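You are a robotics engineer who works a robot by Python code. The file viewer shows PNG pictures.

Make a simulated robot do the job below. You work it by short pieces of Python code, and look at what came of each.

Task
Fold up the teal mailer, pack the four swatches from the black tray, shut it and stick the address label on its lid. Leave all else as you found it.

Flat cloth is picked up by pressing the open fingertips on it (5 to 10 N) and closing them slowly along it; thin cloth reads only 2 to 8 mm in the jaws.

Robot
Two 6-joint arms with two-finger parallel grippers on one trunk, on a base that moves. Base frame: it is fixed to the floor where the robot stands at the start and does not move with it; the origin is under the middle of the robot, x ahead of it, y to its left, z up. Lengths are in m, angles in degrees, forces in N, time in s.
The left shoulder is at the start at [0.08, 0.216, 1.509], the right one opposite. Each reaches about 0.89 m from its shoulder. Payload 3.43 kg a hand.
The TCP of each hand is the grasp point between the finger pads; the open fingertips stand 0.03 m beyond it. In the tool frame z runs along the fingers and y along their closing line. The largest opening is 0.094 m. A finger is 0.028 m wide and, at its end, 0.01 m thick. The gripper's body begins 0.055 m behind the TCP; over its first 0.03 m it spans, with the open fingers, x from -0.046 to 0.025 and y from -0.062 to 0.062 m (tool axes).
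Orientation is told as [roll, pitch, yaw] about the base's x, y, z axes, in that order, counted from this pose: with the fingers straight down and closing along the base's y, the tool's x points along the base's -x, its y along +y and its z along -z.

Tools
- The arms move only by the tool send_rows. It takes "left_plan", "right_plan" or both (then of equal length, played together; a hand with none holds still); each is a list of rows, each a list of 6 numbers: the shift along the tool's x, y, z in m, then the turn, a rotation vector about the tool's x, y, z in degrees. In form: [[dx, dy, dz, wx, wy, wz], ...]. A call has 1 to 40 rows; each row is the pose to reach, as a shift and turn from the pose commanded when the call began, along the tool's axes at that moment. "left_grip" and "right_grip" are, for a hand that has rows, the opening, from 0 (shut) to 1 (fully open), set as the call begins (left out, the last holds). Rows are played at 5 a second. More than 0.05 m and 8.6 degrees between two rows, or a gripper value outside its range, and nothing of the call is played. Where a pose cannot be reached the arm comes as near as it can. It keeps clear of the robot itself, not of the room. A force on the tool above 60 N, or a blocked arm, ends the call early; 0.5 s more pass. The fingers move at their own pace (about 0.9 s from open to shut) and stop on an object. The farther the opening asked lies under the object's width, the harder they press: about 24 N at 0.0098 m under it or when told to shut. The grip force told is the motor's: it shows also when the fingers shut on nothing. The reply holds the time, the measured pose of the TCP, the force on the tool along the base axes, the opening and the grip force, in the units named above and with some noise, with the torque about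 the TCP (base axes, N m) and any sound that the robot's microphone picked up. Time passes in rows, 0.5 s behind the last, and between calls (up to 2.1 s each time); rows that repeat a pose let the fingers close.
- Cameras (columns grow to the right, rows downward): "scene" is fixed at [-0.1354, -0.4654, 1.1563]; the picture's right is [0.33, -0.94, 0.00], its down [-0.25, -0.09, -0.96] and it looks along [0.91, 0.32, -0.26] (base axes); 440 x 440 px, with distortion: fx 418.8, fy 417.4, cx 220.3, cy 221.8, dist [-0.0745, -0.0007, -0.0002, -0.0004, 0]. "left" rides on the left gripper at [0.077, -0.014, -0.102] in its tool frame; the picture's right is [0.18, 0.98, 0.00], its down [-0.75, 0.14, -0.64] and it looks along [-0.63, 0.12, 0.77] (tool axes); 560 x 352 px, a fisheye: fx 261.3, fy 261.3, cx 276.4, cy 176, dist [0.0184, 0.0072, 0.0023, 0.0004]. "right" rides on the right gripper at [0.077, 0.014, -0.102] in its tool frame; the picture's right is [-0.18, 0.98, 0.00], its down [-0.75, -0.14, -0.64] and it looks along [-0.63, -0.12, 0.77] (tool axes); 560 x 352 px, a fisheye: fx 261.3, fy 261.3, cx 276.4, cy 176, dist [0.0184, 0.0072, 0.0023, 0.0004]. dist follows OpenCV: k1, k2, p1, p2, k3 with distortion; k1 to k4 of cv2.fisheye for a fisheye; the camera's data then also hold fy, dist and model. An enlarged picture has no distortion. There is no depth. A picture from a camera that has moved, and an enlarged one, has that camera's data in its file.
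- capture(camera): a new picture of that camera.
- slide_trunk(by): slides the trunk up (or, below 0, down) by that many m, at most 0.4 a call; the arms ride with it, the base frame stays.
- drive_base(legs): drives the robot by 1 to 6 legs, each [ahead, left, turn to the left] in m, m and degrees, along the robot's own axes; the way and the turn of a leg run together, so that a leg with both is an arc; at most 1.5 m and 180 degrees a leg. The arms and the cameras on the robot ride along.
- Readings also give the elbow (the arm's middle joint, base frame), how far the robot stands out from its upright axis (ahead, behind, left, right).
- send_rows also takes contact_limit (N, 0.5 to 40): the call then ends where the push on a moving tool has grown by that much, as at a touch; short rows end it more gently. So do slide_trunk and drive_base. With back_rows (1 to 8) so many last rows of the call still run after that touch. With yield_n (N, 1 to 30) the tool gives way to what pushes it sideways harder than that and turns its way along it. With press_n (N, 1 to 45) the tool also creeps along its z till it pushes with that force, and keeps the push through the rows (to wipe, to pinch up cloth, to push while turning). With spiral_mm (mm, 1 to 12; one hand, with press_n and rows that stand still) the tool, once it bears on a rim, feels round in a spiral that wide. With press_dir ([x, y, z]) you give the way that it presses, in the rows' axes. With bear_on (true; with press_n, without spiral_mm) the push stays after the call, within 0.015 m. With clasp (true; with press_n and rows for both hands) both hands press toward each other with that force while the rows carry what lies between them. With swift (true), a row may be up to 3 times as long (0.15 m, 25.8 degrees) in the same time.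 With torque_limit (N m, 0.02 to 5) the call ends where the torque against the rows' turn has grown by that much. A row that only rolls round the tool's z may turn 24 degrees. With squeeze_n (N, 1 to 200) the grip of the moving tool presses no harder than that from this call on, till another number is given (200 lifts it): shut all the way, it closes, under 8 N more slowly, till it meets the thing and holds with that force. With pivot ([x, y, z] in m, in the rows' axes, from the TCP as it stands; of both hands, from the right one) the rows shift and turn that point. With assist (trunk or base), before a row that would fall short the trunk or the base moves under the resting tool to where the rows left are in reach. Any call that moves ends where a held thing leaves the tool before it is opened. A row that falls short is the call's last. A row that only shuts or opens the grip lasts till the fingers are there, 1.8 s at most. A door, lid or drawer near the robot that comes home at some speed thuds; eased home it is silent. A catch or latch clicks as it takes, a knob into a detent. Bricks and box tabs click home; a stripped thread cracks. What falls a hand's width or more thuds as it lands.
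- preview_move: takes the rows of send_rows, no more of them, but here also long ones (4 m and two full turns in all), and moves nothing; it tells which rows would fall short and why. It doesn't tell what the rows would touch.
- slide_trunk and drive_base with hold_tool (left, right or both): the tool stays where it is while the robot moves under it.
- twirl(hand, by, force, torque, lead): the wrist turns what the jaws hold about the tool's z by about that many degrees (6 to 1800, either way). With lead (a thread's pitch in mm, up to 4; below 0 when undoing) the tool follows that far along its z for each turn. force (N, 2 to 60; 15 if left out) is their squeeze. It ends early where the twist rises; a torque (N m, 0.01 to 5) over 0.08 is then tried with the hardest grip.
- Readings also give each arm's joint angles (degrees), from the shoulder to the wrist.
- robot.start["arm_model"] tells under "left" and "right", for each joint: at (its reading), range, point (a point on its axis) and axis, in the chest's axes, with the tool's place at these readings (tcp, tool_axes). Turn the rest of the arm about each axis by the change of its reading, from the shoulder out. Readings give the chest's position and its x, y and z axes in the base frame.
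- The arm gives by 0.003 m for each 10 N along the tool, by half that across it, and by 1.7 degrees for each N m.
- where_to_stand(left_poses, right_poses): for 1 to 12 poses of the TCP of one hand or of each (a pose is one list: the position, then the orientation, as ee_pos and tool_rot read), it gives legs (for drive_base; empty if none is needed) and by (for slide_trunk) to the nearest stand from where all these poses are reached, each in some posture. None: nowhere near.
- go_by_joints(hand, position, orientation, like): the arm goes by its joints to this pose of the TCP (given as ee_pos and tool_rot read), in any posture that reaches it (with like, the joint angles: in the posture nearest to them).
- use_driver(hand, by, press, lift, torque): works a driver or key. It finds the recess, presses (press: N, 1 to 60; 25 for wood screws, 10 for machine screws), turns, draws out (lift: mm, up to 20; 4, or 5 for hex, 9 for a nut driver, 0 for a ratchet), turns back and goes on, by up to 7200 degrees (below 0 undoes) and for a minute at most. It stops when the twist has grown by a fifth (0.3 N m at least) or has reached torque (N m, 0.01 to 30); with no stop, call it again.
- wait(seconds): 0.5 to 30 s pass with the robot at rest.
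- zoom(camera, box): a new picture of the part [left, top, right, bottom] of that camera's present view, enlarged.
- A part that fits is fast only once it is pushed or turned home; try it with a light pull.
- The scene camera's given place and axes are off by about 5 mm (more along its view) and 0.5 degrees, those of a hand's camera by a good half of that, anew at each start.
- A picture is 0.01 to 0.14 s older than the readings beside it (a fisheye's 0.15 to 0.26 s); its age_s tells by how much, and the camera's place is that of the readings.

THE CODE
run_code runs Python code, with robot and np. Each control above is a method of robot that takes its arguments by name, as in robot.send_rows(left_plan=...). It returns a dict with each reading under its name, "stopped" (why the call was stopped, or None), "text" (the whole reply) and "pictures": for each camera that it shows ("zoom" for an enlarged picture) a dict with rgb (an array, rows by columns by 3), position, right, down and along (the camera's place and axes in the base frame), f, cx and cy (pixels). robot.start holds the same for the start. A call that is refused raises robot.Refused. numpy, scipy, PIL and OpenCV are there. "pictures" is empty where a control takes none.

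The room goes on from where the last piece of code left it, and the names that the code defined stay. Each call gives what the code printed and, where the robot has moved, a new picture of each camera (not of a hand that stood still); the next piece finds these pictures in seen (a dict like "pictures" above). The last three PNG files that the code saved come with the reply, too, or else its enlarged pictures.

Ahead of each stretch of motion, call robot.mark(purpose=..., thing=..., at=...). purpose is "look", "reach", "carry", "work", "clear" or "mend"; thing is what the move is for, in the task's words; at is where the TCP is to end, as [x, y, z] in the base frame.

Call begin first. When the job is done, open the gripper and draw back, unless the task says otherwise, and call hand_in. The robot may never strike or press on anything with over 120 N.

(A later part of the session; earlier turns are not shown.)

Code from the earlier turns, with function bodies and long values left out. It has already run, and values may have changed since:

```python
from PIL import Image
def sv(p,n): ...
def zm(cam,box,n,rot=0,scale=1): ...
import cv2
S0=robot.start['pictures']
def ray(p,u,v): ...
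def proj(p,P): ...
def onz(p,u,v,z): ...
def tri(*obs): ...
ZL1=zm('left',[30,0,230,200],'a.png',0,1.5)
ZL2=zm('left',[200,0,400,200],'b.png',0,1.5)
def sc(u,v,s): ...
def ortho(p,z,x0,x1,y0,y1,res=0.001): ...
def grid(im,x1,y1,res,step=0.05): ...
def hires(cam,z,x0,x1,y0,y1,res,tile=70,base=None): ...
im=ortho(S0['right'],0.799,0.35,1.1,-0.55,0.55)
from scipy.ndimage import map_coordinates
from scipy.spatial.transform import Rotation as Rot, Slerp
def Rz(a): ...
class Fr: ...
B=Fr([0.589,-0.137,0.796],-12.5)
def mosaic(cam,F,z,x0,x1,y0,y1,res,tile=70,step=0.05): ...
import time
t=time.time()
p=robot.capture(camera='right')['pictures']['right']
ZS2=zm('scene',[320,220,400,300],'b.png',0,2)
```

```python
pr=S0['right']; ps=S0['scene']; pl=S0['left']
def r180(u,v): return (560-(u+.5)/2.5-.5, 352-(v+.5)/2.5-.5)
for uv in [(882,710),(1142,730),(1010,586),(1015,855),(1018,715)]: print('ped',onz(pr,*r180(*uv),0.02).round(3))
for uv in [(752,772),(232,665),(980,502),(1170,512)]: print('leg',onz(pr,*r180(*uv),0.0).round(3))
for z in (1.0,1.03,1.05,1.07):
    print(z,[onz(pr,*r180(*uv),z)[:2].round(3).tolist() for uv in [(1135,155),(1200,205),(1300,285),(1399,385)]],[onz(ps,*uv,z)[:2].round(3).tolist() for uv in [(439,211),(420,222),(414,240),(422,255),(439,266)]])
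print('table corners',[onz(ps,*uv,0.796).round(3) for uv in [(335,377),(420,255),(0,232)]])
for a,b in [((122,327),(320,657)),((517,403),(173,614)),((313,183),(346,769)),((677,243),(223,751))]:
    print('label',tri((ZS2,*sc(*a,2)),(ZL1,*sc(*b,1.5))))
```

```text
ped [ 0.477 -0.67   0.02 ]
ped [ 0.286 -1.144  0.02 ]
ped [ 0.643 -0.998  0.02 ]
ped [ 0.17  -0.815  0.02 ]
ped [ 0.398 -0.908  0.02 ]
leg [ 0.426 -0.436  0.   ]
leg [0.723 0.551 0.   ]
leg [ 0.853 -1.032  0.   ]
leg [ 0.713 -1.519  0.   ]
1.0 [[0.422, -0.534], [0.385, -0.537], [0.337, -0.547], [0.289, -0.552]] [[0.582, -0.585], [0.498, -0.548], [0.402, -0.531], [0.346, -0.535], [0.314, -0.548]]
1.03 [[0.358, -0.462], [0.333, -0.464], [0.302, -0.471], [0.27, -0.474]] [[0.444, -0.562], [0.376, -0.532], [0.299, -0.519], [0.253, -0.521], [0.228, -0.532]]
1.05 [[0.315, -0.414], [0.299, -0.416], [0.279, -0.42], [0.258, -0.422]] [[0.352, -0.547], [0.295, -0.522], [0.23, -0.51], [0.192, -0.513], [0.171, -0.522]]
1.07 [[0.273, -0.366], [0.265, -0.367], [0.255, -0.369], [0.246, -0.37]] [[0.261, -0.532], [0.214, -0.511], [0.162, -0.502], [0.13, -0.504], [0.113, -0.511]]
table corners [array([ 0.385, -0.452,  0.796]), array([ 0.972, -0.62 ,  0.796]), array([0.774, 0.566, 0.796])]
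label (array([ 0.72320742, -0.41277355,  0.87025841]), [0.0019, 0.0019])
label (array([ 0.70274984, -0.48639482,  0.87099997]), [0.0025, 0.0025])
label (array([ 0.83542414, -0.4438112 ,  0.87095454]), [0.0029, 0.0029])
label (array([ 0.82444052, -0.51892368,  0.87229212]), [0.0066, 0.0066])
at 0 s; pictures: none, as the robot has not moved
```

```python
AM=robot.start['arm_model']
R0=np.diag([-1.,1,-1])
def rpy2R(r): return Rot.from_euler('xyz',r,degrees=True).as_matrix()@R0
def R2rpy(R): return Rot.from_matrix(R@R0.T).as_euler('xyz',degrees=True)
IDX=[0,1,3,4,5,6]
def _rot(a,t):
    K=np.array([[0,-a[2],a[1]],[a[2],0,-a[0]],[-a[1],a[0],0]]); return np.eye(3)+np.sin(t)*K+(1-np.cos(t))*K@K
def fk(h,q):
    m=AM[h]; R=np.eye(3); t=np.zeros(3); pts=[];axs=[]
    for k,i in enumerate(IDX):
        a=np.array(m['axis'][i]); a/=np.linalg.norm(a); p=np.array(m['point'][i])
        pts.append(R@p+t); axs.append(R@a)
        Ri=_rot(a,np.radians(q[k]-m['at'][i])); t=t+R@(p-Ri@p); R=R@Ri
    return R@np.array(m['tcp'])+t, R@np.array(m['tool_axes']).T, np.array(pts), np.array(axs)
LIM=np.array([AM['left']['range'][i] for i in IDX])
def ik(h,P,R,chest,q0,it=60):
    "chest: Fr"
    p=chest.l(P); Rt=chest.R.T@R; q=np.array(q0,float)
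    for _ in range(it):
        x,Rx,pts,axs=fk(h,q)
        e=np.r_[p-x,0.3*Rot.from_matrix(Rt@Rx.T).as_rotvec()]
        if np.linalg.norm(e)<1e-4: break
        J=np.r_[np.cross(axs,x-pts).T,0.3*axs.T]
        dq=np.degrees(J.T@np.linalg.solve(J@J.T+1e-4*np.eye(6),e)); dq*=min(1,20/np.abs(dq).max())
        q=np.clip(q+dq,LIM[:,0],LIM[:,1])
    return q,float(np.linalg.norm(e))
def gboxes(h,w):
    s=-1 if h=='left' else 1
    L=[]
    for g in (1,-1):
        L.append(('tip%+d'%g,[-.012,.012],sorted([g*w/2,g*(w/2+.010)]),[.004,.03]))
        L.append(('fin%+d'%g,[-.014,.014],sorted([g*w/2,g*(w/2+.015)]),[-.055,.004]))
    L.append(('body',[-.046,.025],[-.062,.062],[-.085,-.055]))
    L.append(('body2',[-.046,.04],[-.055,.055],[-.16,-.085]))
    L.append(('wrist',[-.05,.05],[-.05,.05],[-.255,-.16]))
    L.append(('cam',[.06,.105],[s*.014-.02,s*.014+.02],[-.135,-.088]))
    return L
def drawbox(im,p,c8,col,s=1):
    uv=(proj(p,c8)+.5)*s-.5
    for i in range(8):
        for b in (1,2,4):
            if i^b>i: cv2.line(im,tuple(np.round(uv[i]).astype(int).tolist()),tuple(np.round(uv[i^b]).astype(int).tolist()),col,1,cv2.LINE_AA)
def corners(x,y,z): return np.array([[a,b,c] for a in x for b in y for c in z])
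st=robot.start
p=robot.zoom(camera='scene',box=[120,40,380,300])['pictures']['zoom']
im=cv2.resize(p['rgb'],None,fx=2.5,fy=2.5,interpolation=cv2.INTER_CUBIC)
Pt=np.array(st['right_ee_pos']);Rt=rpy2R(st['right_tool_rot'])
for n,x,y,z in gboxes('right',.094): drawbox(im,p,corners(x,y,z)@Rt.T+Pt,(255,255,0),2.5)
sv(im,'a.png')
p=robot.zoom(camera='right',box=[100,60,460,352])['pictures']['zoom']
im=cv2.resize(p['rgb'],None,fx=2,fy=2,interpolation=cv2.INTER_CUBIC)
for n,x,y,z in gboxes('right',.094)[:4]: drawbox(im,p,corners(x,y,z)@Rt.T+Pt,(255,255,0),2)
sv(im,'b.png')
```

```text
at 0 s; pictures: a.png, b.png
```

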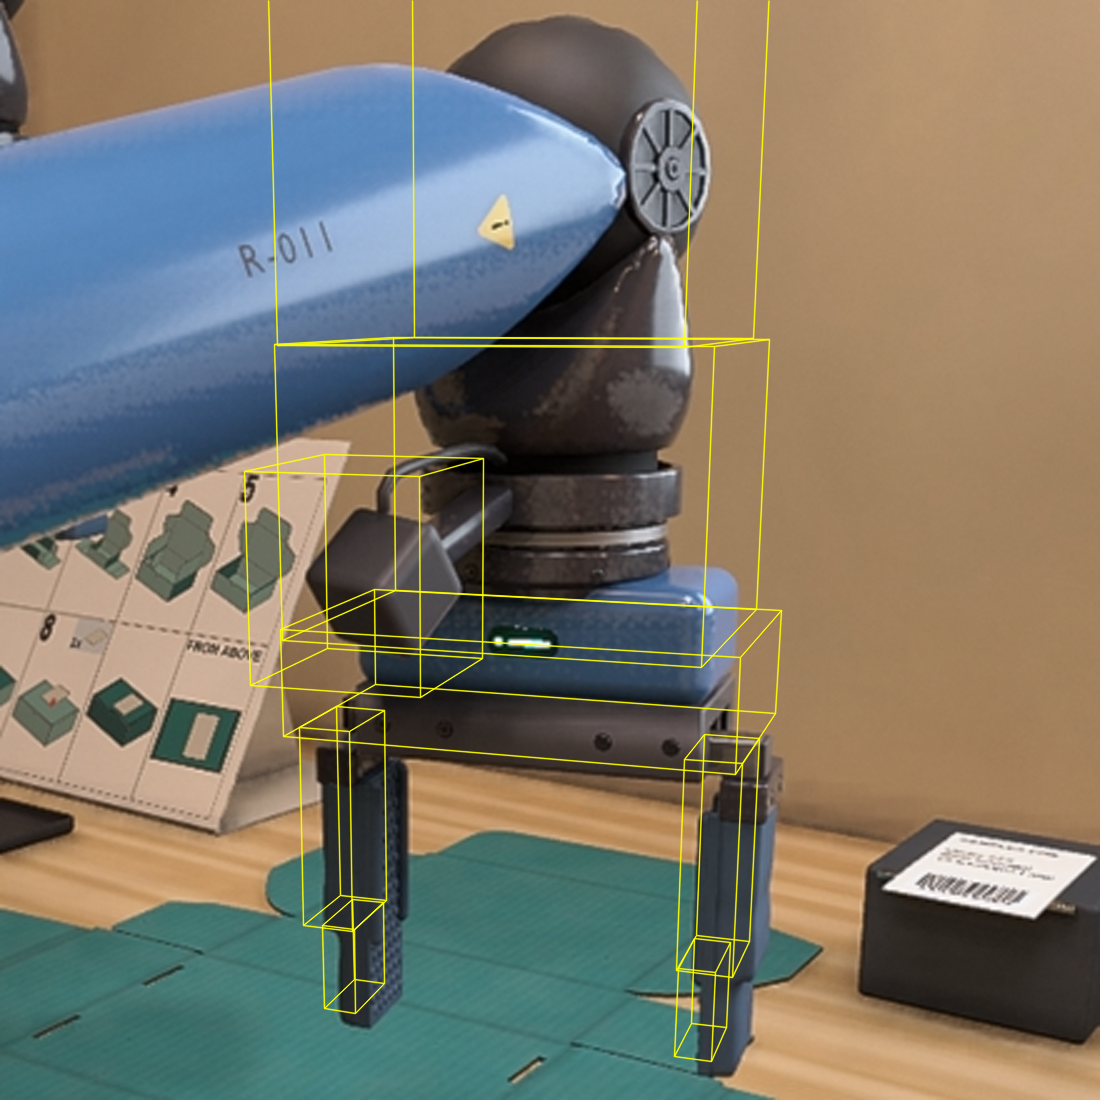

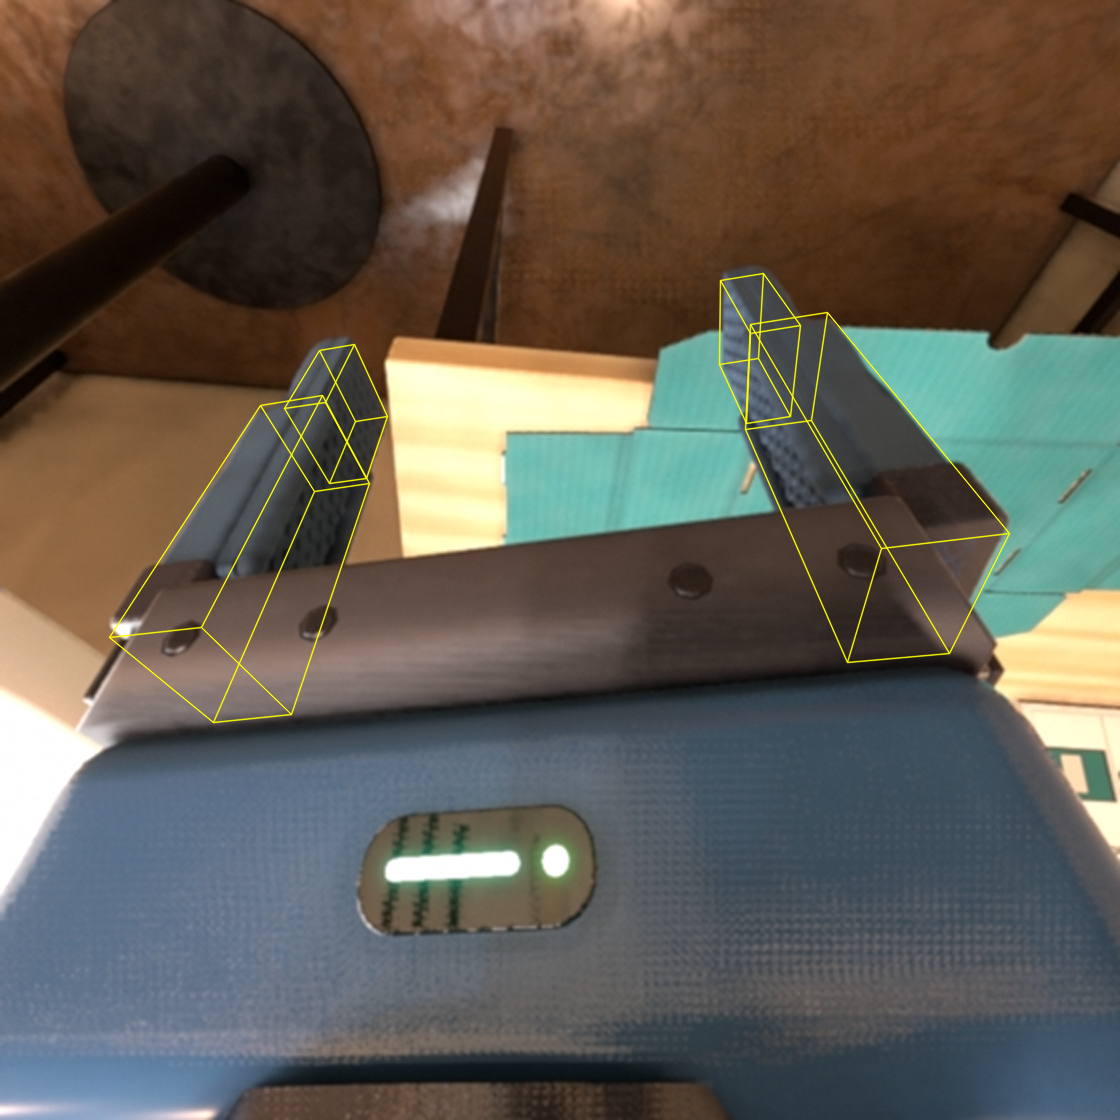

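```python
def ori(yaw=0,pitch=0,roll=0):
    "tool orientation in box frame: yaw about z first (hand spin), then lean: pitch>0 points ahead, roll>0 points to the left"
    return Rot.from_euler('x',roll,degrees=True).as_matrix()@Rot.from_euler('y',-pitch,degrees=True).as_matrix()@Rz(yaw)@R0
def pose(F,p,R): return F.w(p).tolist()+R2rpy(F.R@R).tolist()
for u in (0.37,0.45,0.5,0.55,0.6):
    r=robot.where_to_stand(right_poses=[pose(B,[u,-0.05,0.03],ori(90,-6))],left_poses=[pose(B,[0.0,0.06,0.033],ori(0))])
    print(u,{k:v for k,v in r.items() if k!='pictures'})
r=robot.preview_move(right_plan=[[0,0,0.05,0,0,0]]); print(r)
```

```text
0.37 {'stopped': None, 'text': 'legs: [[0.225, -0.15, 0.0], [0.0, 0.0, 30.0]]\nby: -0.2', 'legs': [[0.225, -0.15, 0.0], [0.0, 0.0, 30.0]], 'by': -0.2}
0.45 {'stopped': None, 'text': 'legs: None\nby: None', 'legs': None, 'by': None}
0.5 {'stopped': None, 'text': 'legs: None\nby: None', 'legs': None, 'by': None}
0.55 {'stopped': None, 'text': 'legs: None\nby: None', 'legs': None, 'by': None}
0.6 {'stopped': None, 'text': 'legs: None\nby: None', 'legs': None, 'by': None}
{'stopped': None, 'text': 'every row is in reach', 'every row is in reach': '', 'pictures': {}}
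at 0 s; pictures: scene
```

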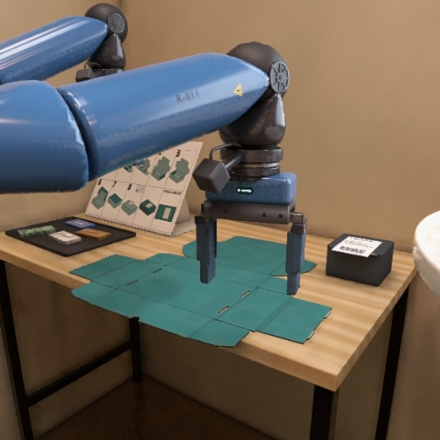

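```python
CMD={h:(np.array(st[h+'_ee_pos']),rpy2R(st[h+'_tool_rot'])) for h in ('left','right')}
def rel(h,P,R):
    P0,Q=CMD[h]; return (Q.T@(np.array(P)-P0)).tolist()+Rot.from_matrix(Q.T@R).as_rotvec(degrees=True).tolist()
for z in (0.80,0.9):
  for x in (0.25,0.2,0.15,0.12,0.09,0.06,0.03,0.0):
    r=robot.preview_move(right_plan=[rel('right',[0.3,-0.1,z],ori(0)),rel('right',[x,-0.0,z],ori(0,-10))]); print(z,x,r['text'])
```

```text
0.8 0.25 every row is in reach
0.8 0.2 every row is in reach
0.8 0.15 right hand would fall short: row 2 (row 2: the arm would meet the robot's body; short by 0.038 m and 2.0 degrees; no clear posture reaches the last pose from here; it does with the base -0.071 m ahead and 0.071 to the left; it does with the tool turned by [0.0, 15.0, 0.0] degrees about the base axes; with assist the robot looks for a place from which the rows are in reach)
0.8 0.12 right hand would fall short: row 2 (row 2: the arm would meet the robot's body; short by 0.075 m and 4.0 degrees; no clear posture reaches the last pose from here; it does with the base -0.071 m ahead and 0.071 to the left; with assist the robot looks for a place from which the rows are in reach)
0.8 0.09 right hand would fall short: row 2 (row 2: the arm would meet the robot's body; short by 0.107 m and 5.0 degrees; no clear posture reaches the last pose from here; it does with the base -0.1 m ahead and 0.0 to the left; with assist the robot looks for a place from which the rows are in reach)
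0.8 0.06 right hand would fall short: row 2 (row 2: the arm would meet the robot's body; short by 0.139 m and 5.0 degrees; no clear posture reaches the last pose from here; it does with the base 0.0 m ahead and 0.2 to the left; with assist the robot looks for a place from which the rows are in reach)
0.8 0.03 right hand would fall short: row 2 (row 2: the arm would meet the robot's body; short by 0.171 m and 6.0 degrees; no clear posture reaches the last pose from here; it does with the base -0.141 m ahead and 0.141 to the left; with assist the robot looks for a place from which the rows are in reach)
0.8 0.0 right hand would fall short: row 2 (row 2: the arm would meet the robot's body; short by 0.202 m and 7.0 degrees; no clear posture reaches the last pose from here; it does with the base -0.2 m ahead and 0.0 to the left; with assist the robot looks for a place from which the rows are in reach)
0.9 0.25 every row is in reach
0.9 0.2 every row is in reach
0.9 0.15 right hand would fall short: row 2 (row 2: the arm would meet the robot's body; short by 0.038 m and 2.0 degrees; no clear posture reaches the last pose from here; it does with the base -0.071 m ahead and 0.071 to the left; it does with the tool turned by [0.0, 15.0, 0.0] degrees about the base axes; with assist the robot looks for a place from which the rows are in reach)
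0.9 0.12 right hand would fall short: row 2 (row 2: the arm would meet the robot's body; short by 0.074 m and 4.0 degrees; no clear posture reaches the last pose from here; it does with the base -0.071 m ahead and 0.071 to the left; with assist the robot looks for a place from which the rows are in reach)
0.9 0.09 right hand would fall short: row 2 (row 2: the arm would meet the robot's body; short by 0.108 m and 5.0 degrees; no clear posture reaches the last pose from here; it does with the base -0.1 m ahead and 0.0 to the left; with assist the robot looks for a place from which the rows are in reach)
0.9 0.06 right hand would fall short: row 2 (row 2: the arm would meet the robot's body; short by 0.139 m and 5.0 degrees; no clear posture reaches the last pose from here; it does with the base 0.0 m ahead and 0.2 to the left; with assist the robot looks for a place from which the rows are in reach)
0.9 0.03 right hand would fall short: row 2 (row 2: the arm would meet the robot's body; short by 0.171 m and 6.0 degrees; no clear posture reaches the last pose from here; it does with the base -0.141 m ahead and 0.141 to the left; with assist the robot looks for a place from which the rows are in reach)
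0.9 0.0 right hand would fall short: row 2 (row 2: the arm would meet the robot's body; short by 0.202 m and 7.0 degrees; no clear posture reaches the last pose from here; it does with the base -0.2 m ahead and 0.0 to the left; with assist the robot looks for a place from which the rows are in reach)
at 0 s; pictures: scene
```

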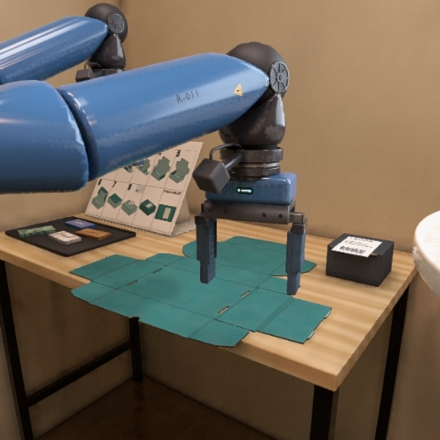

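```python
from scipy.ndimage import gaussian_filter1d
from matplotlib.path import Path as MP
```

```text
Traceback (most recent call last):
  File "code12", line 3, in <module>
    from matplotlib.path import Path as MP
ModuleNotFoundError: No module named 'matplotlib'
at 0 s; pictures: none, as the robot has not moved
```

```python
from scipy.ndimage import gaussian_filter1d
LAST=dict(st)
def chest():
    ax=np.array(LAST['chest axes']); return Fr(LAST['chest position'],np.degrees(np.arctan2(ax[0][1],ax[0][0])))
def qnow(h): return np.array(LAST[h+'_joint angles'])[IDX]
def meas(h): return np.array(LAST[h+'_ee_pos']),rpy2R(LAST[h+'_tool_rot'])
def sync(*hs):
    for h in hs or ('left','right'): CMD[h]=meas(h)
def cur(h): return B.l(CMD[h][0]),B.R.T@CMD[h][1]
GRIP={'left':1.0,'right':1.0}
def show(r,hs=('left','right')):
    print('t',r.get('time_s'),'stopped:',r.get('stopped'))
    for h in hs:
        P,R=meas(h); dp=B.R.T@(P-CMD[h][0]); dr=Rot.from_matrix(R@CMD[h][1].T).as_rotvec(degrees=True)@B.R
        print(' ',h,'p',B.l(P).round(4),'err',(dp*1000).round(1),dr.round(1),'F',(np.array(LAST[h+'_force'])@B.R).round(2),'M',(np.array(LAST[h+'_wrist_torque'])@B.R).round(3),'w',LAST[h+'_gripper_width'],LAST[h+'_grasp_force'])
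    known=('time_s','left_','right_','trunk travel','robot x','stands out','chest ')
    for l in r['text'].split('\n'):
        if not l.startswith(known): print('  >>',l)
def upd(r):
    LAST.update({k:v for k,v in r.items() if k not in('pictures','text')}); return r
def traj(start,wps,sig=0.12):
    "wps: (p,R,v[,w]) in box frame; returns list of (p,R) at 5 Hz"
    ps=[np.array(start[0],float)];Rs=[start[1]];ts=[0.]
    for w in wps:
        p=np.array(w[0],float);R=w[1] if w[1] is not None else Rs[-1];v=w[2];om=w[3] if len(w)>3 else 40
        T=max(np.linalg.norm(p-ps[-1])/v,np.degrees(Rot.from_matrix(R@Rs[-1].T).magnitude())/om,1e-3)
        ps.append(p);Rs.append(R);ts.append(ts[-1]+T)
    ts=np.array(ts);ps=np.array(ps);pad=1.5*sig
    n=int(np.ceil((ts[-1]+2*pad)/0.2-1e-6)); k=(n*0.2-2*pad)/ts[-1]; ts=ts*k
    t=np.arange(-100,n*10+101)*0.02-pad; tc=np.clip(t,0,ts[-1])
    P=np.stack([np.interp(tc,ts,ps[:,i]) for i in range(3)],1); Q=Slerp(ts,Rot.from_matrix(np.array(Rs)))(tc).as_quat()
    for i in range(1,len(Q)):
        if Q[i]@Q[i-1]<0: Q[i]*=-1
    if sig>0: P=gaussian_filter1d(P,sig/0.02,axis=0);Q=gaussian_filter1d(Q,sig/0.02,axis=0)
    out=[(P[100+10*i],Rot.from_quat(Q[100+10*i]).as_matrix()) for i in range(1,n+1)]
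    out[-1]=(ps[-1],Rs[-1]); return out
def plan(h,wps,sig=0.12): return traj(cur(h),wps,sig)
def rows(h,T): return [rel(h,B.w(p),B.R@R) for p,R in T]
def padT(T,n): return T+[T[-1]]*(n-len(T))
def preview(L=None,R=None):
    n=max(len(L or []),len(R or [])); kw={}
    for h,T in (('left',L),('right',R)):
        if T:
            T=padT(T,n); 
            if n>40: T=[T[int(round(i))] for i in np.linspace(0,n-1,40)]
            kw[h+'_plan']=rows(h,T)
    print('preview',n,robot.preview_move(**kw)['text'])
def run(L=None,R=None,lg=None,rg=None,quiet=False,**kw):
    n=max(len(L or []),len(R or [])); hs=[h for h,T in (('left',L),('right',R)) if T]
    TT={'left':L and padT(L,n),'right':R and padT(R,n)}; g={'left':lg,'right':rg}
    m=int(np.ceil(n/40)); cuts=np.linspace(0,n,m+1).round().astype(int)
    for a,b in zip(cuts[:-1],cuts[1:]):
        k=dict(kw)
        for h in hs:
            k[h+'_plan']=rows(h,TT[h][a:b])
            if g[h] is not None and a==0: k[h+'_grip']=float(g[h]); GRIP[h]=g[h]
        r=upd(robot.send_rows(**k))
        for h in hs: p,Rr=TT[h][b-1]; CMD[h]=(B.w(p),B.R@Rr)
        if r['stopped']: break
    if not quiet: show(r,hs)
    if r['stopped'] or 'press_n' in kw or 'yield_n' in kw: sync(*hs)
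    return r
def mark(purpose,thing,p): robot.mark(purpose=purpose,thing=thing,at=[round(float(x),4) for x in B.w(p)])
# ---- box model (mid-plane z=0.0015)
D=dict(hu=.0805,hv=.1232,ve=.120,H=.079,Hs=.080,sp=.0062,Hi=.078,lid=.156,lv=.111,tk=.074)
def T4(R=np.eye(3),t=(0,0,0)): M=np.eye(4);M[:3,:3]=R;M[:3,3]=t;return M
def rx(a): return Rot.from_euler('x',a,degrees=True).as_matrix()
def ry(a): return Rot.from_euler('y',a,degrees=True).as_matrix()
ANG=dict(F=0,K=0,lid=0,tuck=0,eFL=0,eFR=0,eKL=0,eKR=0,oL=0,oR=0,s1L=0,s2L=0,s1R=0,s2R=0,dL=0,dR=0)
def panels(A=None,**kw):
    A=dict(ANG if A is None else A);A.update(kw);d=D;out={}
    def add(n,M,poly): out[n]=(M,np.array(poly,float))
    M0=T4(t=(0,0,.0015)); add('base',M0,[(-d['hu'],-d['hv']),(d['hu'],-d['hv']),(d['hu'],d['hv']),(-d['hu'],d['hv'])])
    for nm,s in (('F',-1),('K',1)):
        M=M0@T4(ry(-s*A[nm]),(s*d['hu'],0,0)); add(nm,M,[(0,-d['ve']),(s*d['H'],-d['ve']),(s*d['H'],d['ve']),(0,d['ve'])])
        for sd,g in (('L',1),('R',-1)):
            E=M@T4(rx(g*A['e'+nm+sd]),(0,g*d['ve'],0))
            add('e'+nm+sd,E,[(s*.003,0),(s*.003,g*.072),(s*.007,g*.076),(s*.061,g*.076),(s*.073,g*.051),(s*.077,0)])
        if nm=='K':
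            Ld=M@T4(ry(-A['lid']),(d['H'],0,0)); add('lid',Ld,[(0,-d['lv']),(d['lid'],-d['lv']),(d['lid'],d['lv']),(0,d['lv'])])
            Tk=Ld@T4(ry(-A['tuck']),(d['lid'],0,0)); t=d['tk']
            add('tuck',Tk,[(0,-.106),(t-.02,-.106),(t-.006,-.1),(t,-.086),(t,.086),(t-.006,.1),(t-.02,.106),(0,.106)])
            for sd,g in (('L',1),('R',-1)):
                E=Ld@T4(rx(g*A['d'+sd]),(0,g*d['lv'],0))
                add('d'+sd,E,[(.002,0),(.005,g*.015),(.016,g*.033),(.036,g*.05),(.069,g*.0705),(.125,g*.0705),(d['lid']-.005,0)])
    for sd,g in (('L',1),('R',-1)):
        M=M0@T4(rx(g*A['o'+sd]),(0,g*d['hv'],0)); add('o'+sd,M,[(-.082,0),(.082,0),(.082,g*d['Hs']),(-.082,g*d['Hs'])])
        M=M@T4(rx(g*A['s1'+sd]),(0,g*d['Hs'],0)); add('s'+sd,M,[(-.0775,0),(.0775,0),(.0775,g*d['sp']),(-.0775,g*d['sp'])])
        M=M@T4(rx(g*A['s2'+sd]),(0,g*d['sp'],0)); H=d['Hi']
        add('i'+sd,M,[(-.0775,0),(.0775,0),(.0745,g*H),(.059,g*H),(.056,g*(H+.003)),(.029,g*(H+.003)),(.026,g*H),(-.026,g*H),(-.029,g*(H+.003)),(-.056,g*(H+.003)),(-.059,g*H),(-.0745,g*H)])
    return out
def p3(M,xy,z=0): return np.c_[xy,np.full(len(xy),z)]@M[:3,:3].T+M[:3,3]
_pc={}
def ppts(n,poly):
    key=(n,poly.tobytes())
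    if key not in _pc:
        lo,hi=poly.min(0),poly.max(0); g=np.array([(x,y) for x in np.arange(lo[0],hi[0],.005) for y in np.arange(lo[1],hi[1],.005)])
        c=(poly*1e4).astype(np.float32); g=g[[cv2.pointPolygonTest(c,(float(x*1e4),float(y*1e4)),False)>=0 for x,y in g]]
        e=np.concatenate([np.linspace(a,b,max(2,int(np.linalg.norm(a-b)/.003))) for a,b in zip(poly,np.roll(poly,-1,0))]); _pc[key]=np.r_[g,e]
    return _pc[key]
def clouds(A=None,**kw): return {n:p3(M,ppts(n,poly)) for n,(M,poly) in panels(A,**kw).items()}
def overlay(p,s=1,A=None,F=None,only=None,grip=(),**kw):
    F=F or B; im=cv2.resize(p['rgb'],None,fx=s,fy=s,interpolation=cv2.INTER_CUBIC)
    for n,(M,poly) in panels(A,**kw).items():
        if only and n not in only: continue
        e=np.concatenate([np.linspace(a,b,6) for a,b in zip(poly,np.roll(poly,-1,0))]); P=F.w(p3(M,e))
        if ((P-p['position'])@p['along']).min()<0.01: continue
        uv=(proj(p,P)+.5)*s-.5; cv2.polylines(im,[np.round(uv*8).astype(np.int32)],True,(255,230,0),1,cv2.LINE_AA,3)
    for h in grip:
        P,R=meas(h)
        for n,x,y,z in gboxes(h,LAST[h+'_gripper_width'])[:4]: drawbox(im,p,corners(x,y,z)@R.T+P,(255,80,80),s)
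    return im
def gboxes(h,w):
    s=-1 if h=='left' else 1;L=[]
    for g in (1,-1):
        L.append(('tip%+d'%g,[-.013,.013],sorted([g*w/2,g*(w/2+.010)]),[.004,.03]))
        L.append(('fin%+d'%g,[-.014,.014],sorted([g*w/2,g*(w/2+.015)]),[-.055,.004]))
    b=max(.052,w/2+.015)
    L+= [('body',[-.046,.025],[-b,b],[-.085,-.055]),('body2',[-.046,.03],[-.05,.05],[-.11,-.085]),('wrist',[-.04,.04],[-.04,.04],[-.245,-.11]),('cam',[.058,.105],[s*.014-.02,s*.014+.02],[-.13,-.085])]
    return L
def boxcloud(lo,hi,st=.008):
    g=[np.linspace(a,b,max(2,int((b-a)/st))) for a,b in zip(lo,hi)]; P=np.stack(np.meshgrid(*g),-1).reshape(-1,3)
    return P[((P==np.array(lo))|(P==np.array(hi))).any(1)]
a=np.linspace(0,2*np.pi,300)
ENV={'white':np.concatenate([np.c_[-.02+r*np.cos(a),-.786+r*np.sin(a),np.full(300,z)] for r,z in((.375,.21),(.375,.185),(.375,.16),(.34,.21),(.34,.16),(.3,.21),(.3,.16))]),
 'disp':boxcloud([.222,-.335,0],[.325,-.22,.076]),
 'card':np.array([(.265+.1*t,v,.27*t) for t in np.linspace(0,1,30) for v in np.arange(.245,.7,.01)]),
 'desk':np.array([(u-.105+(v+.1)*.035,v,z) for v in np.arange(-.35,.7,.006) for u,z in [(0,-.03),(0,-.015)]+[(x,0) for x in np.arange(0,.55,.008)]])}
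def gdist(h,p,R,w,C):
    res={}
    G=gboxes(h,w)
    for n,P in C.items():
        Q=(P-p)@R; Q=Q[np.linalg.norm(Q-[0,0,-.1],axis=1)<.23]
        if not len(Q): continue
        for g,x,y,z in G:
            lo=np.array([x[0],y[0],z[0]]);hi=np.array([x[1],y[1],z[1]]); q=np.maximum(lo-Q,Q-hi)
            res[(n,g)]=float((np.linalg.norm(np.maximum(q,0),axis=1)+np.minimum(q.max(1),0)).min())
    return res
def segd(a,b,P):
    t=np.clip((P-a)@(b-a)/((b-a)@(b-a)),0,1); return np.linalg.norm(P-a-t[:,None]*(b-a),axis=1).min()
def gcloud(h,p,R,w): return np.concatenate([boxcloud([x[0],y[0],z[0]],[x[1],y[1],z[1]],.012) for n,x,y,z in gboxes(h,w)])@R.T+p
def check(h,T,w=None,A=None,ch=None,q0=None,thr=.012,other=None,extra=None):
    w=GRIP[h]*.094 if w is None else w; ch=ch or chest(); q=qnow(h) if q0 is None else q0; worst={};qs=[];em=0
    C=dict(ENV); C.update(extra or {})
    if other is not None: C['other']=gcloud(*other)
    for i,(p,R) in enumerate(T):
        if i==0 or callable(A): C.update(clouds(A(i) if callable(A) else A))
        d=gdist(h,p,R,w,C)
        q,e=ik(h,B.w(p),B.R@R,ch,q);qs.append(q);em=max(em,e)
        pts=B.l(ch.w(fk(h,q)[2]))
        for n,P in C.items():
            d[(n,'fore')]=segd(pts[3],pts[4],P)-.045; d[(n,'upper')]=segd(pts[1],pts[2],P)-.06
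        for k,v in d.items():
            if v<worst.get(k,(9,))[0]: worst[k]=(v,i)
    qs=np.array(qs); print(h,len(T),'rows; ik err %.4f'%em,'qmin',qs.min(0).round(),'qmax',qs.max(0).round(),'maxstep',np.abs(np.diff(qs,axis=0)).max().round() if len(qs)>1 else 0)
    print('   near:',', '.join('%s/%s %.0f@%d'%(k[0],k[1],v[0]*1000,v[1]) for k,v in sorted(worst.items(),key=lambda kv:kv[1][0]) if v[0]<(thr if k[0] not in('other','white') else .04)))
    return q
sv(overlay(ZL1,1.5),'a.png'); sv(overlay(ZL2,1.5),'b.png')
p=robot.zoom(camera='right',box=[250,90,550,290])['pictures']['zoom']; sv(overlay(p,2),'c.png')
print(cur('left')[0],cur('right')[0])
```

```text
[-0.09838586  0.09219069  0.2977    ] [-0.22725568 -0.25749069  0.1901    ]
at 0 s; pictures: a.png, b.png, c.png
```

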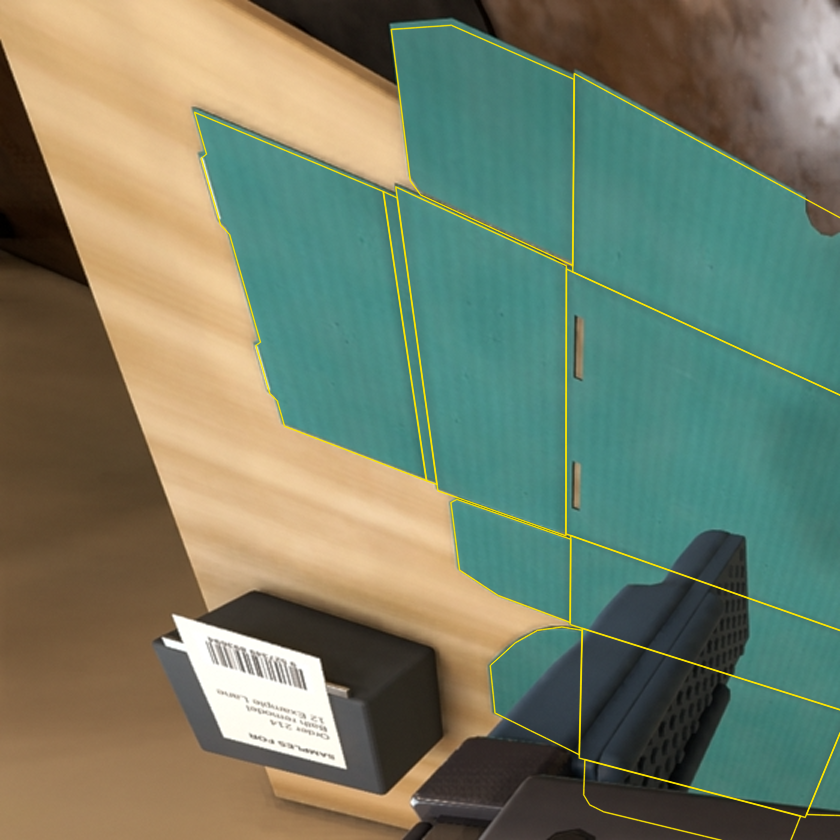

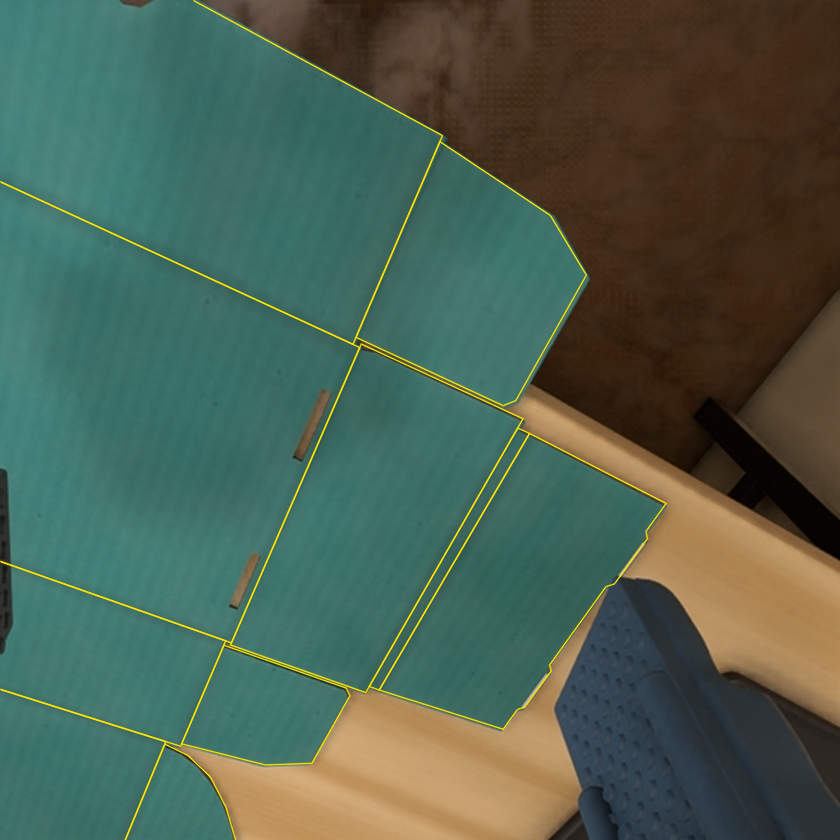

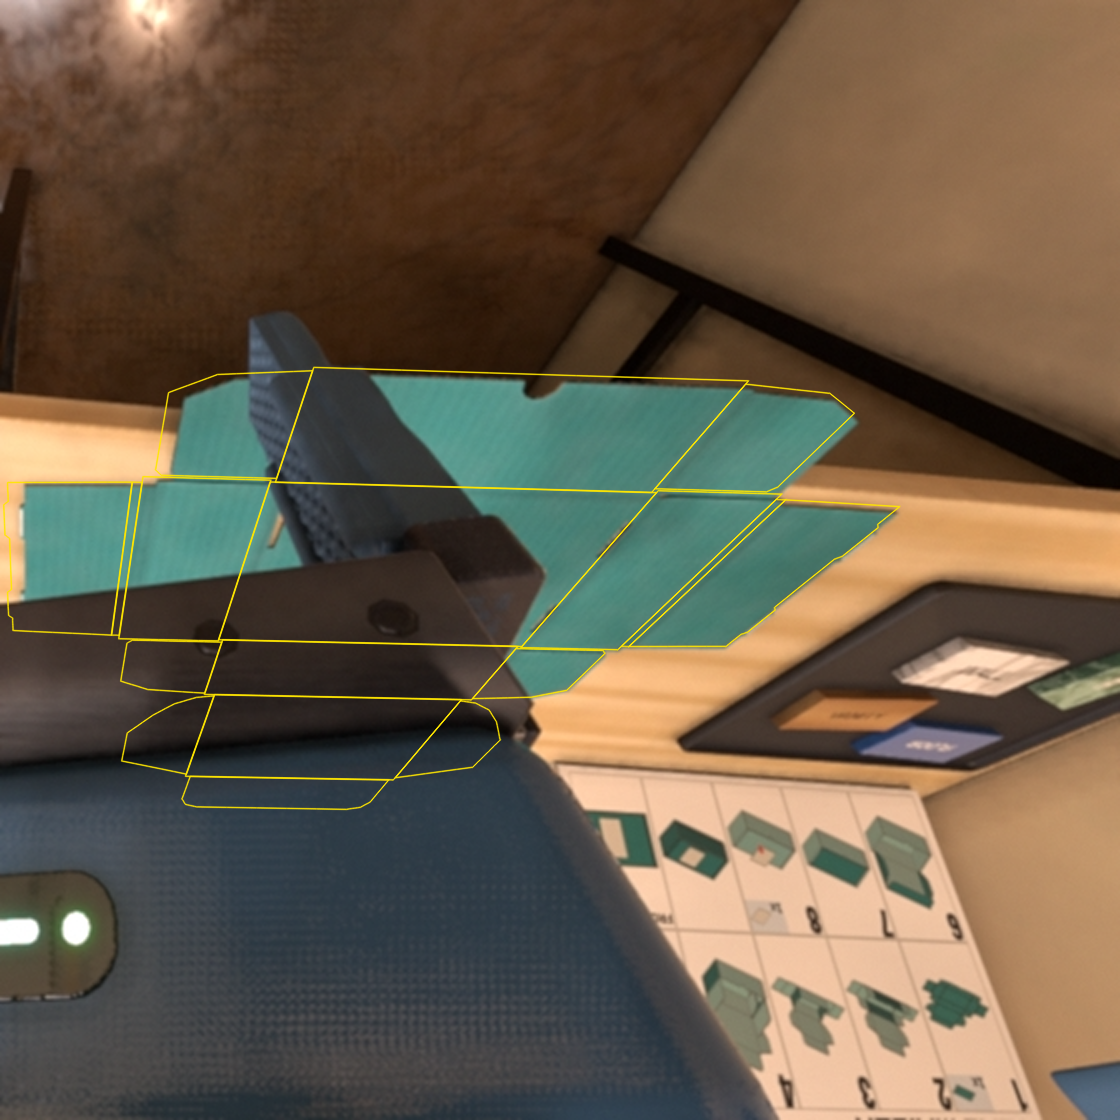

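```python
VIEWS=[]  # (cam, picture, tool pose)
def keep(cam,boxes,tag=''):
    for b in boxes:
        p=robot.zoom(camera=cam,box=b)['pictures']['zoom']; VIEWS.append(dict(cam=cam,p=p,tag=tag,tool=None if cam=='scene' else meas(cam),w=None if cam=='scene' else LAST[cam+'_gripper_width']))
    return p
keep('left',[[40,0,200,160],[160,0,320,160],[240,20,400,180],[150,110,290,250],[60,80,220,240],[330,100,490,260]],'flat0')
keep('right',[[230,110,350,230],[320,110,440,230],[420,110,540,230],[110,100,250,240],[320,80,460,220]],'flat0')
keep('scene',[[60,230,180,350],[150,260,270,380],[230,240,350,360],[160,200,280,320],[180,190,320,330]],'flat0')
ch=chest(); ch.o[2]-=0.12
p0,Rr=cur('right'); p0=p0-[0,0,.12]
T=traj((p0,Rr),[([-.235,-.15,.04],ori(55,45),.15),([-.205,-.065,.002],ori(90,90),.15)])
q=check('right',T,ch=ch,q0=ik('right',B.w(p0),B.R@Rr,ch,qnow('right'))[0],thr=.03)
def fw(a,r=.072,dz=.002): 
    a_=np.radians(a); return np.array([-.0805-r*np.cos(a_),-.065,.0015+dz+r*np.sin(a_)]),ori(90,90-a)
T2=[fw(a) for a in np.arange(0,121,6)]
pl_,Rl=cur('left')
check('right',T2,w=.003,ch=ch,q0=q,A=lambda i:dict(ANG,F=6*i),other=('left',pl_-[0,0,.12],Rl,.094))
```

```text
right 17 rows; ik err 0.0001 qmin [ -48.  -38.   68. -111. -102.  -33.] qmax [ 27. -16. 124.  -0. -38.  45.] maxstep 19.0
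   near: 
right 21 rows; ik err 0.0001 qmin [ -32.  -22.   47. -122. -113.  -76.] qmax [ -0.  36. 110.   7. -38.  49.] maxstep 16.0
   near: F/fin+1 -1@0, F/tip+1 -1@0, F/tip-1 0@20, F/fin-1 1@20
at 0 s; pictures: 094_zoom.png, 095_zoom.png, 096_zoom.png
```

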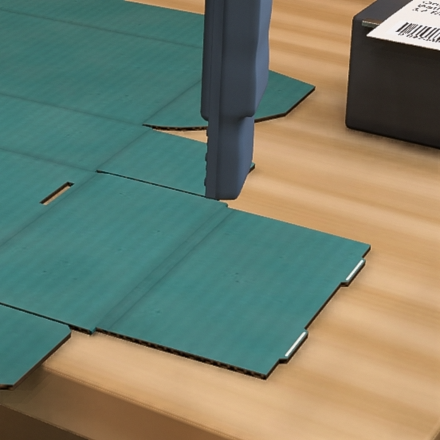

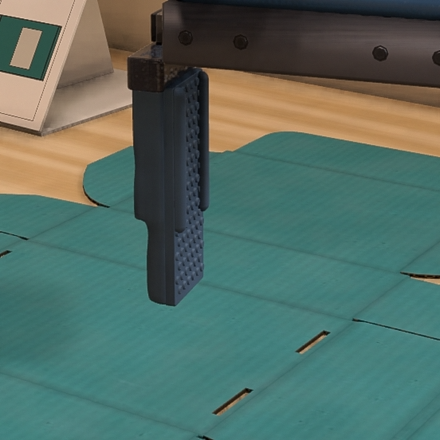

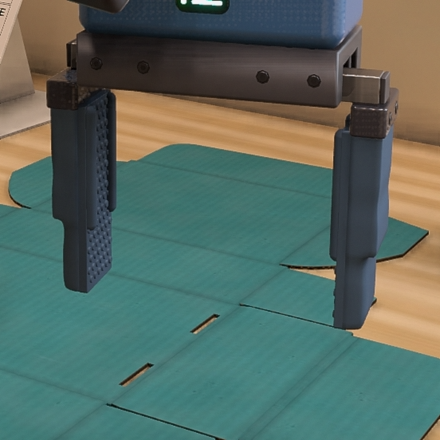

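```python
mark('reach','front wall of the teal mailer',[-.205,-.065,.002])
r=upd(robot.slide_trunk(by=-0.12)); sync(); show(r); print(LAST['chest position'])
T=plan('right',[([-.235,-.15,.04],ori(55,45),.15),([-.205,-.065,.002],ori(90,90),.15)])
pv=robot.preview_move(right_plan=rows('right',T))['text']; print(pv)
if pv.startswith('every row'): r=run(R=T,rg=0.45); print(LAST['chest position'],qnow('right'))
```

```text
t 2.0 stopped: None
  left p [-0.0987  0.0928  0.1777] err [0. 0. 0.] [0. 0. 0.] F [ 0.77 -0.24  0.3 ] M [0.   0.   0.02] w 0.0941 0.1
  right p [-0.2282 -0.2576  0.0696] err [0. 0. 0.] [0. 0. 0.] F [-0.81  0.43 -0.7 ] M [ 0.012 -0.008 -0.05 ] w 0.0941 0.1
[0.0005, -0.0005, 1.3883]
every row is in reach
t 5.8 stopped: None
  right p [-0.2045 -0.0635  0.0033] err [0.5 1.5 1.3] [-0.1 -0.2 -0.1] F [ 0.43 -1.03  0.3 ] M [ 0.031 -0.003 -0.01 ] w 0.0419 0.0
  >> right joints allow a turn about the tool's z of: [120.0, -210.0]
[0.0007, -0.0005, 1.3882] [ -47.4  -17.9   67.4 -110.8  -67.8   44.6]
at 6 s; pictures: scene, right, left
```

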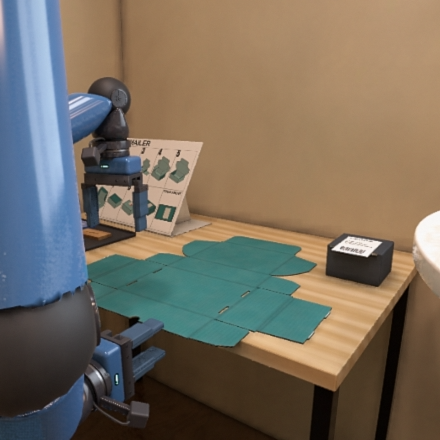

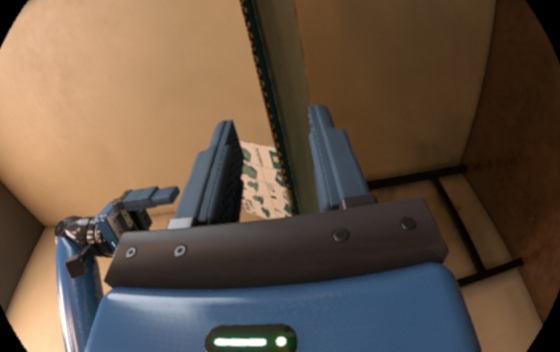

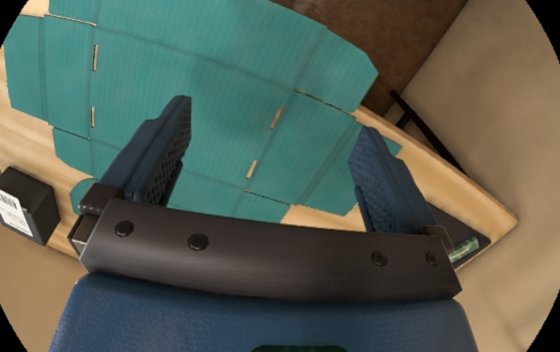

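```python
keep('left',[[0,0,160,160],[120,0,280,160],[250,10,410,170],[170,100,310,240],[0,100,160,260],[270,90,410,230]],'flat1')
keep('scene',[[80,230,200,350],[150,260,270,380],[230,240,350,360],[170,200,290,320],[220,200,340,320],[100,290,200,390]],'flat1')
p=keep('right',[[180,0,400,220]],'flat1'); sv(overlay(p,2,only=['F','eFR','eFL'],grip=['right']),'a.png')
zm('scene',[145,185,195,235],'b.png',0,2)
p=robot.zoom(camera='scene',box=[80,200,360,440])['pictures']['zoom']; sv(overlay(p,2.5,grip=['right','left']),'c.png')
```

```text
at 6 s; pictures: a.png, b.png, c.png
```

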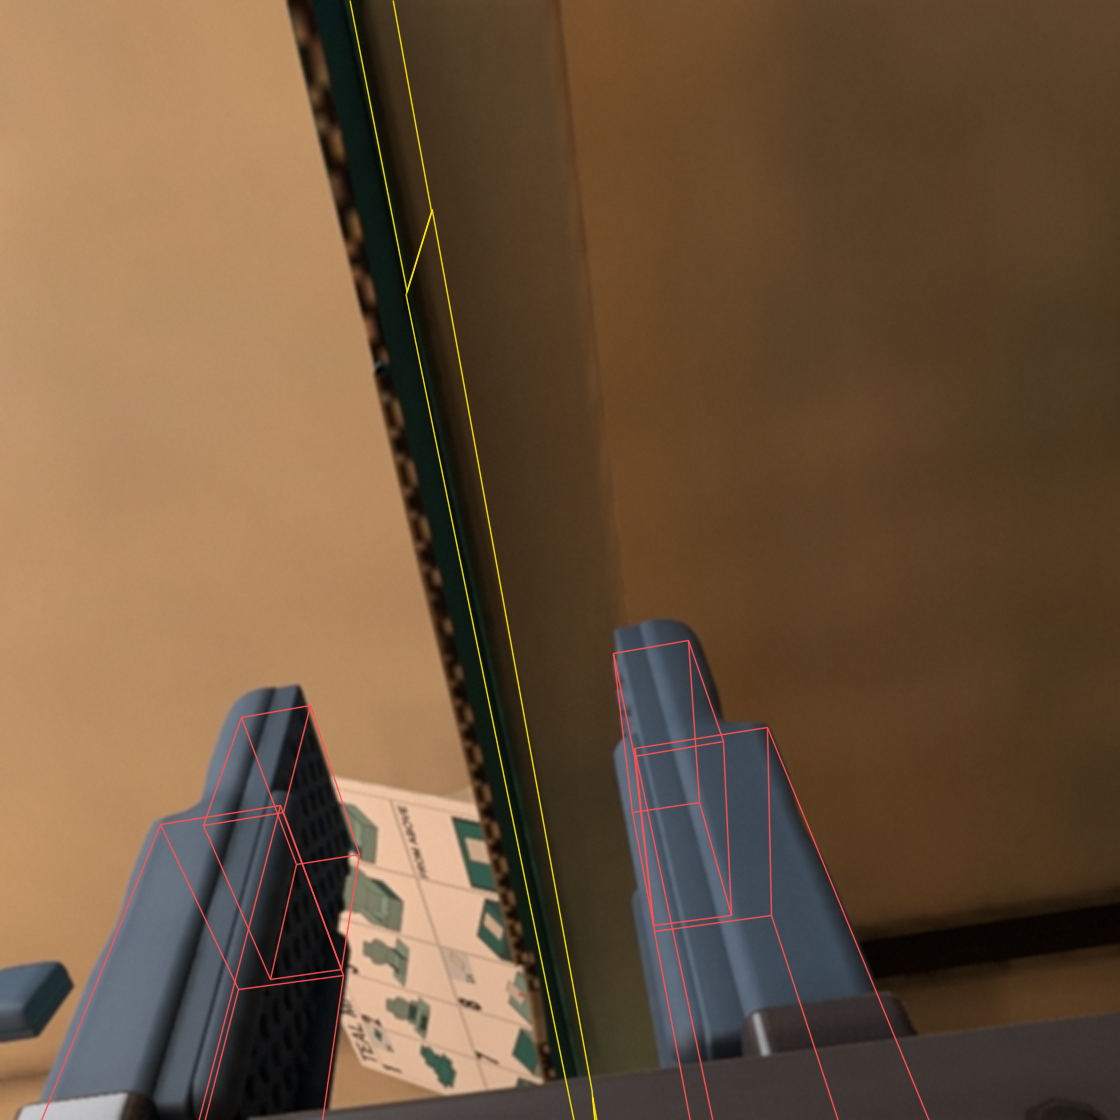

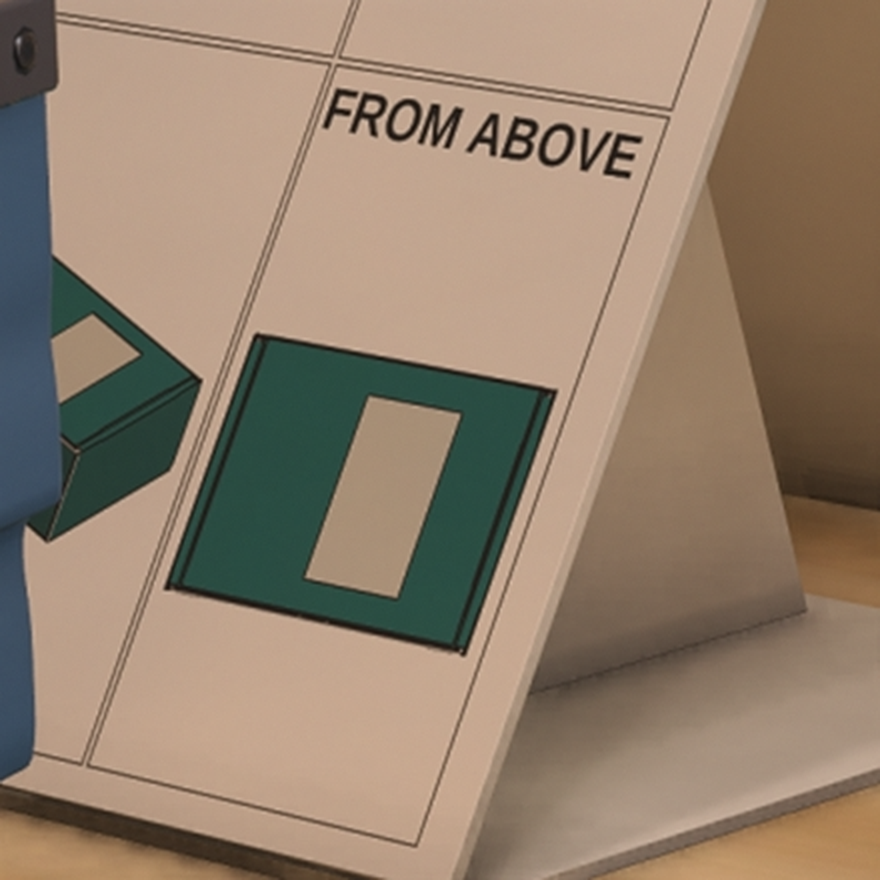

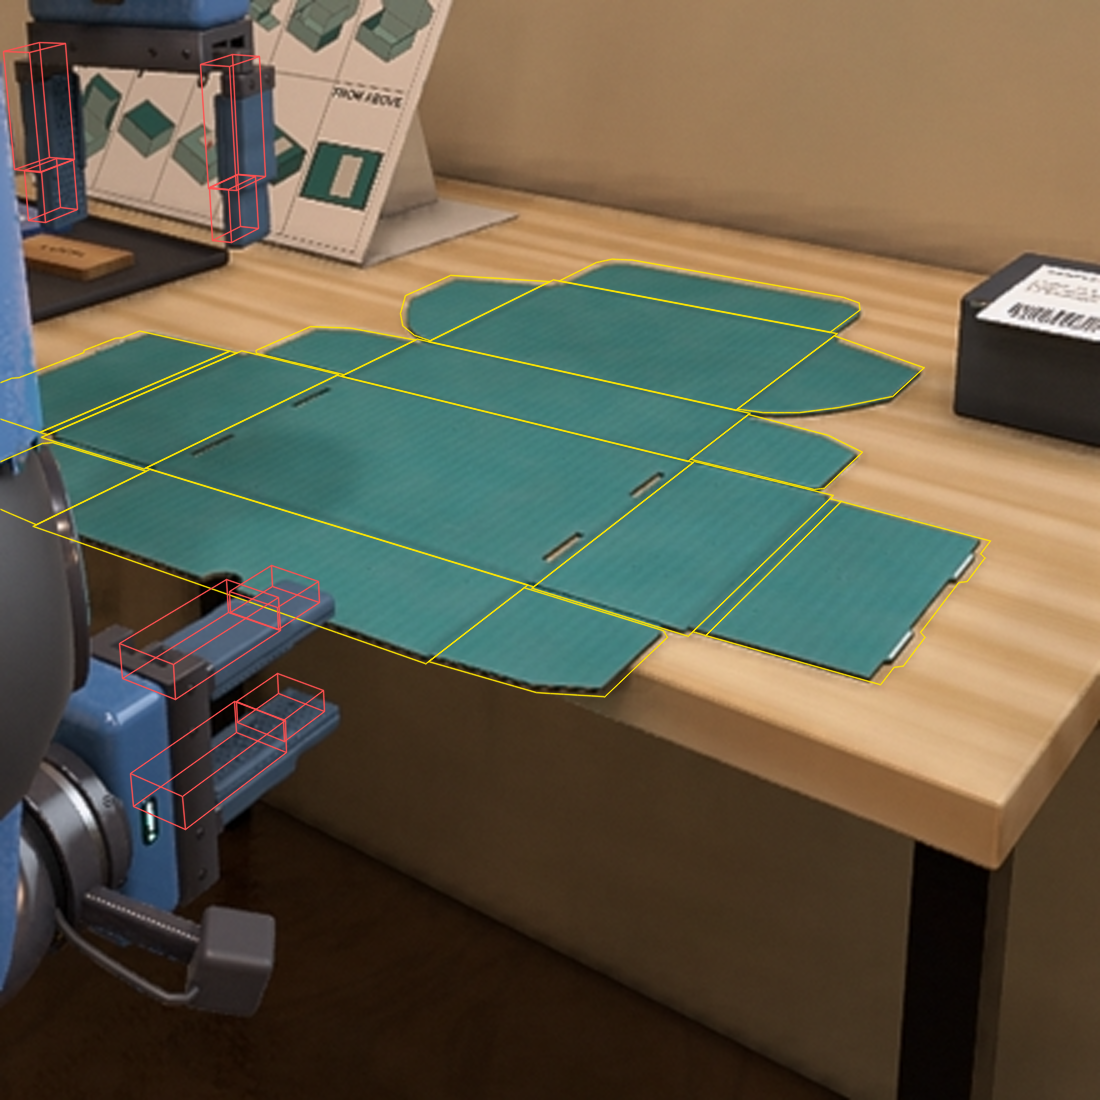

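```python
def zz(cam,box,s=1.0):
    p=robot.zoom(camera=cam,box=box)['pictures']['zoom']; return p,cv2.resize(p['rgb'],None,fx=s,fy=s,interpolation=cv2.INTER_CUBIC)
C1,i1=zz('right',[205,95,345,235],2)
C2,i2=zz('left',[140,80,400,340],2)
C3,i3=zz('scene',[125,310,175,370],1.25); C4,i4=zz('scene',[115,190,165,240],1.25)
sv(i1,'a.png'); sv(i2,'b.png'); sv(np.hstack([i3,i4]),'c.png'); print(i3.shape)
TOOL1={h:meas(h) for h in ('left','right')}
```

```text
(550, 550, 3)
at 6 s; pictures: a.png, b.png, c.png
```

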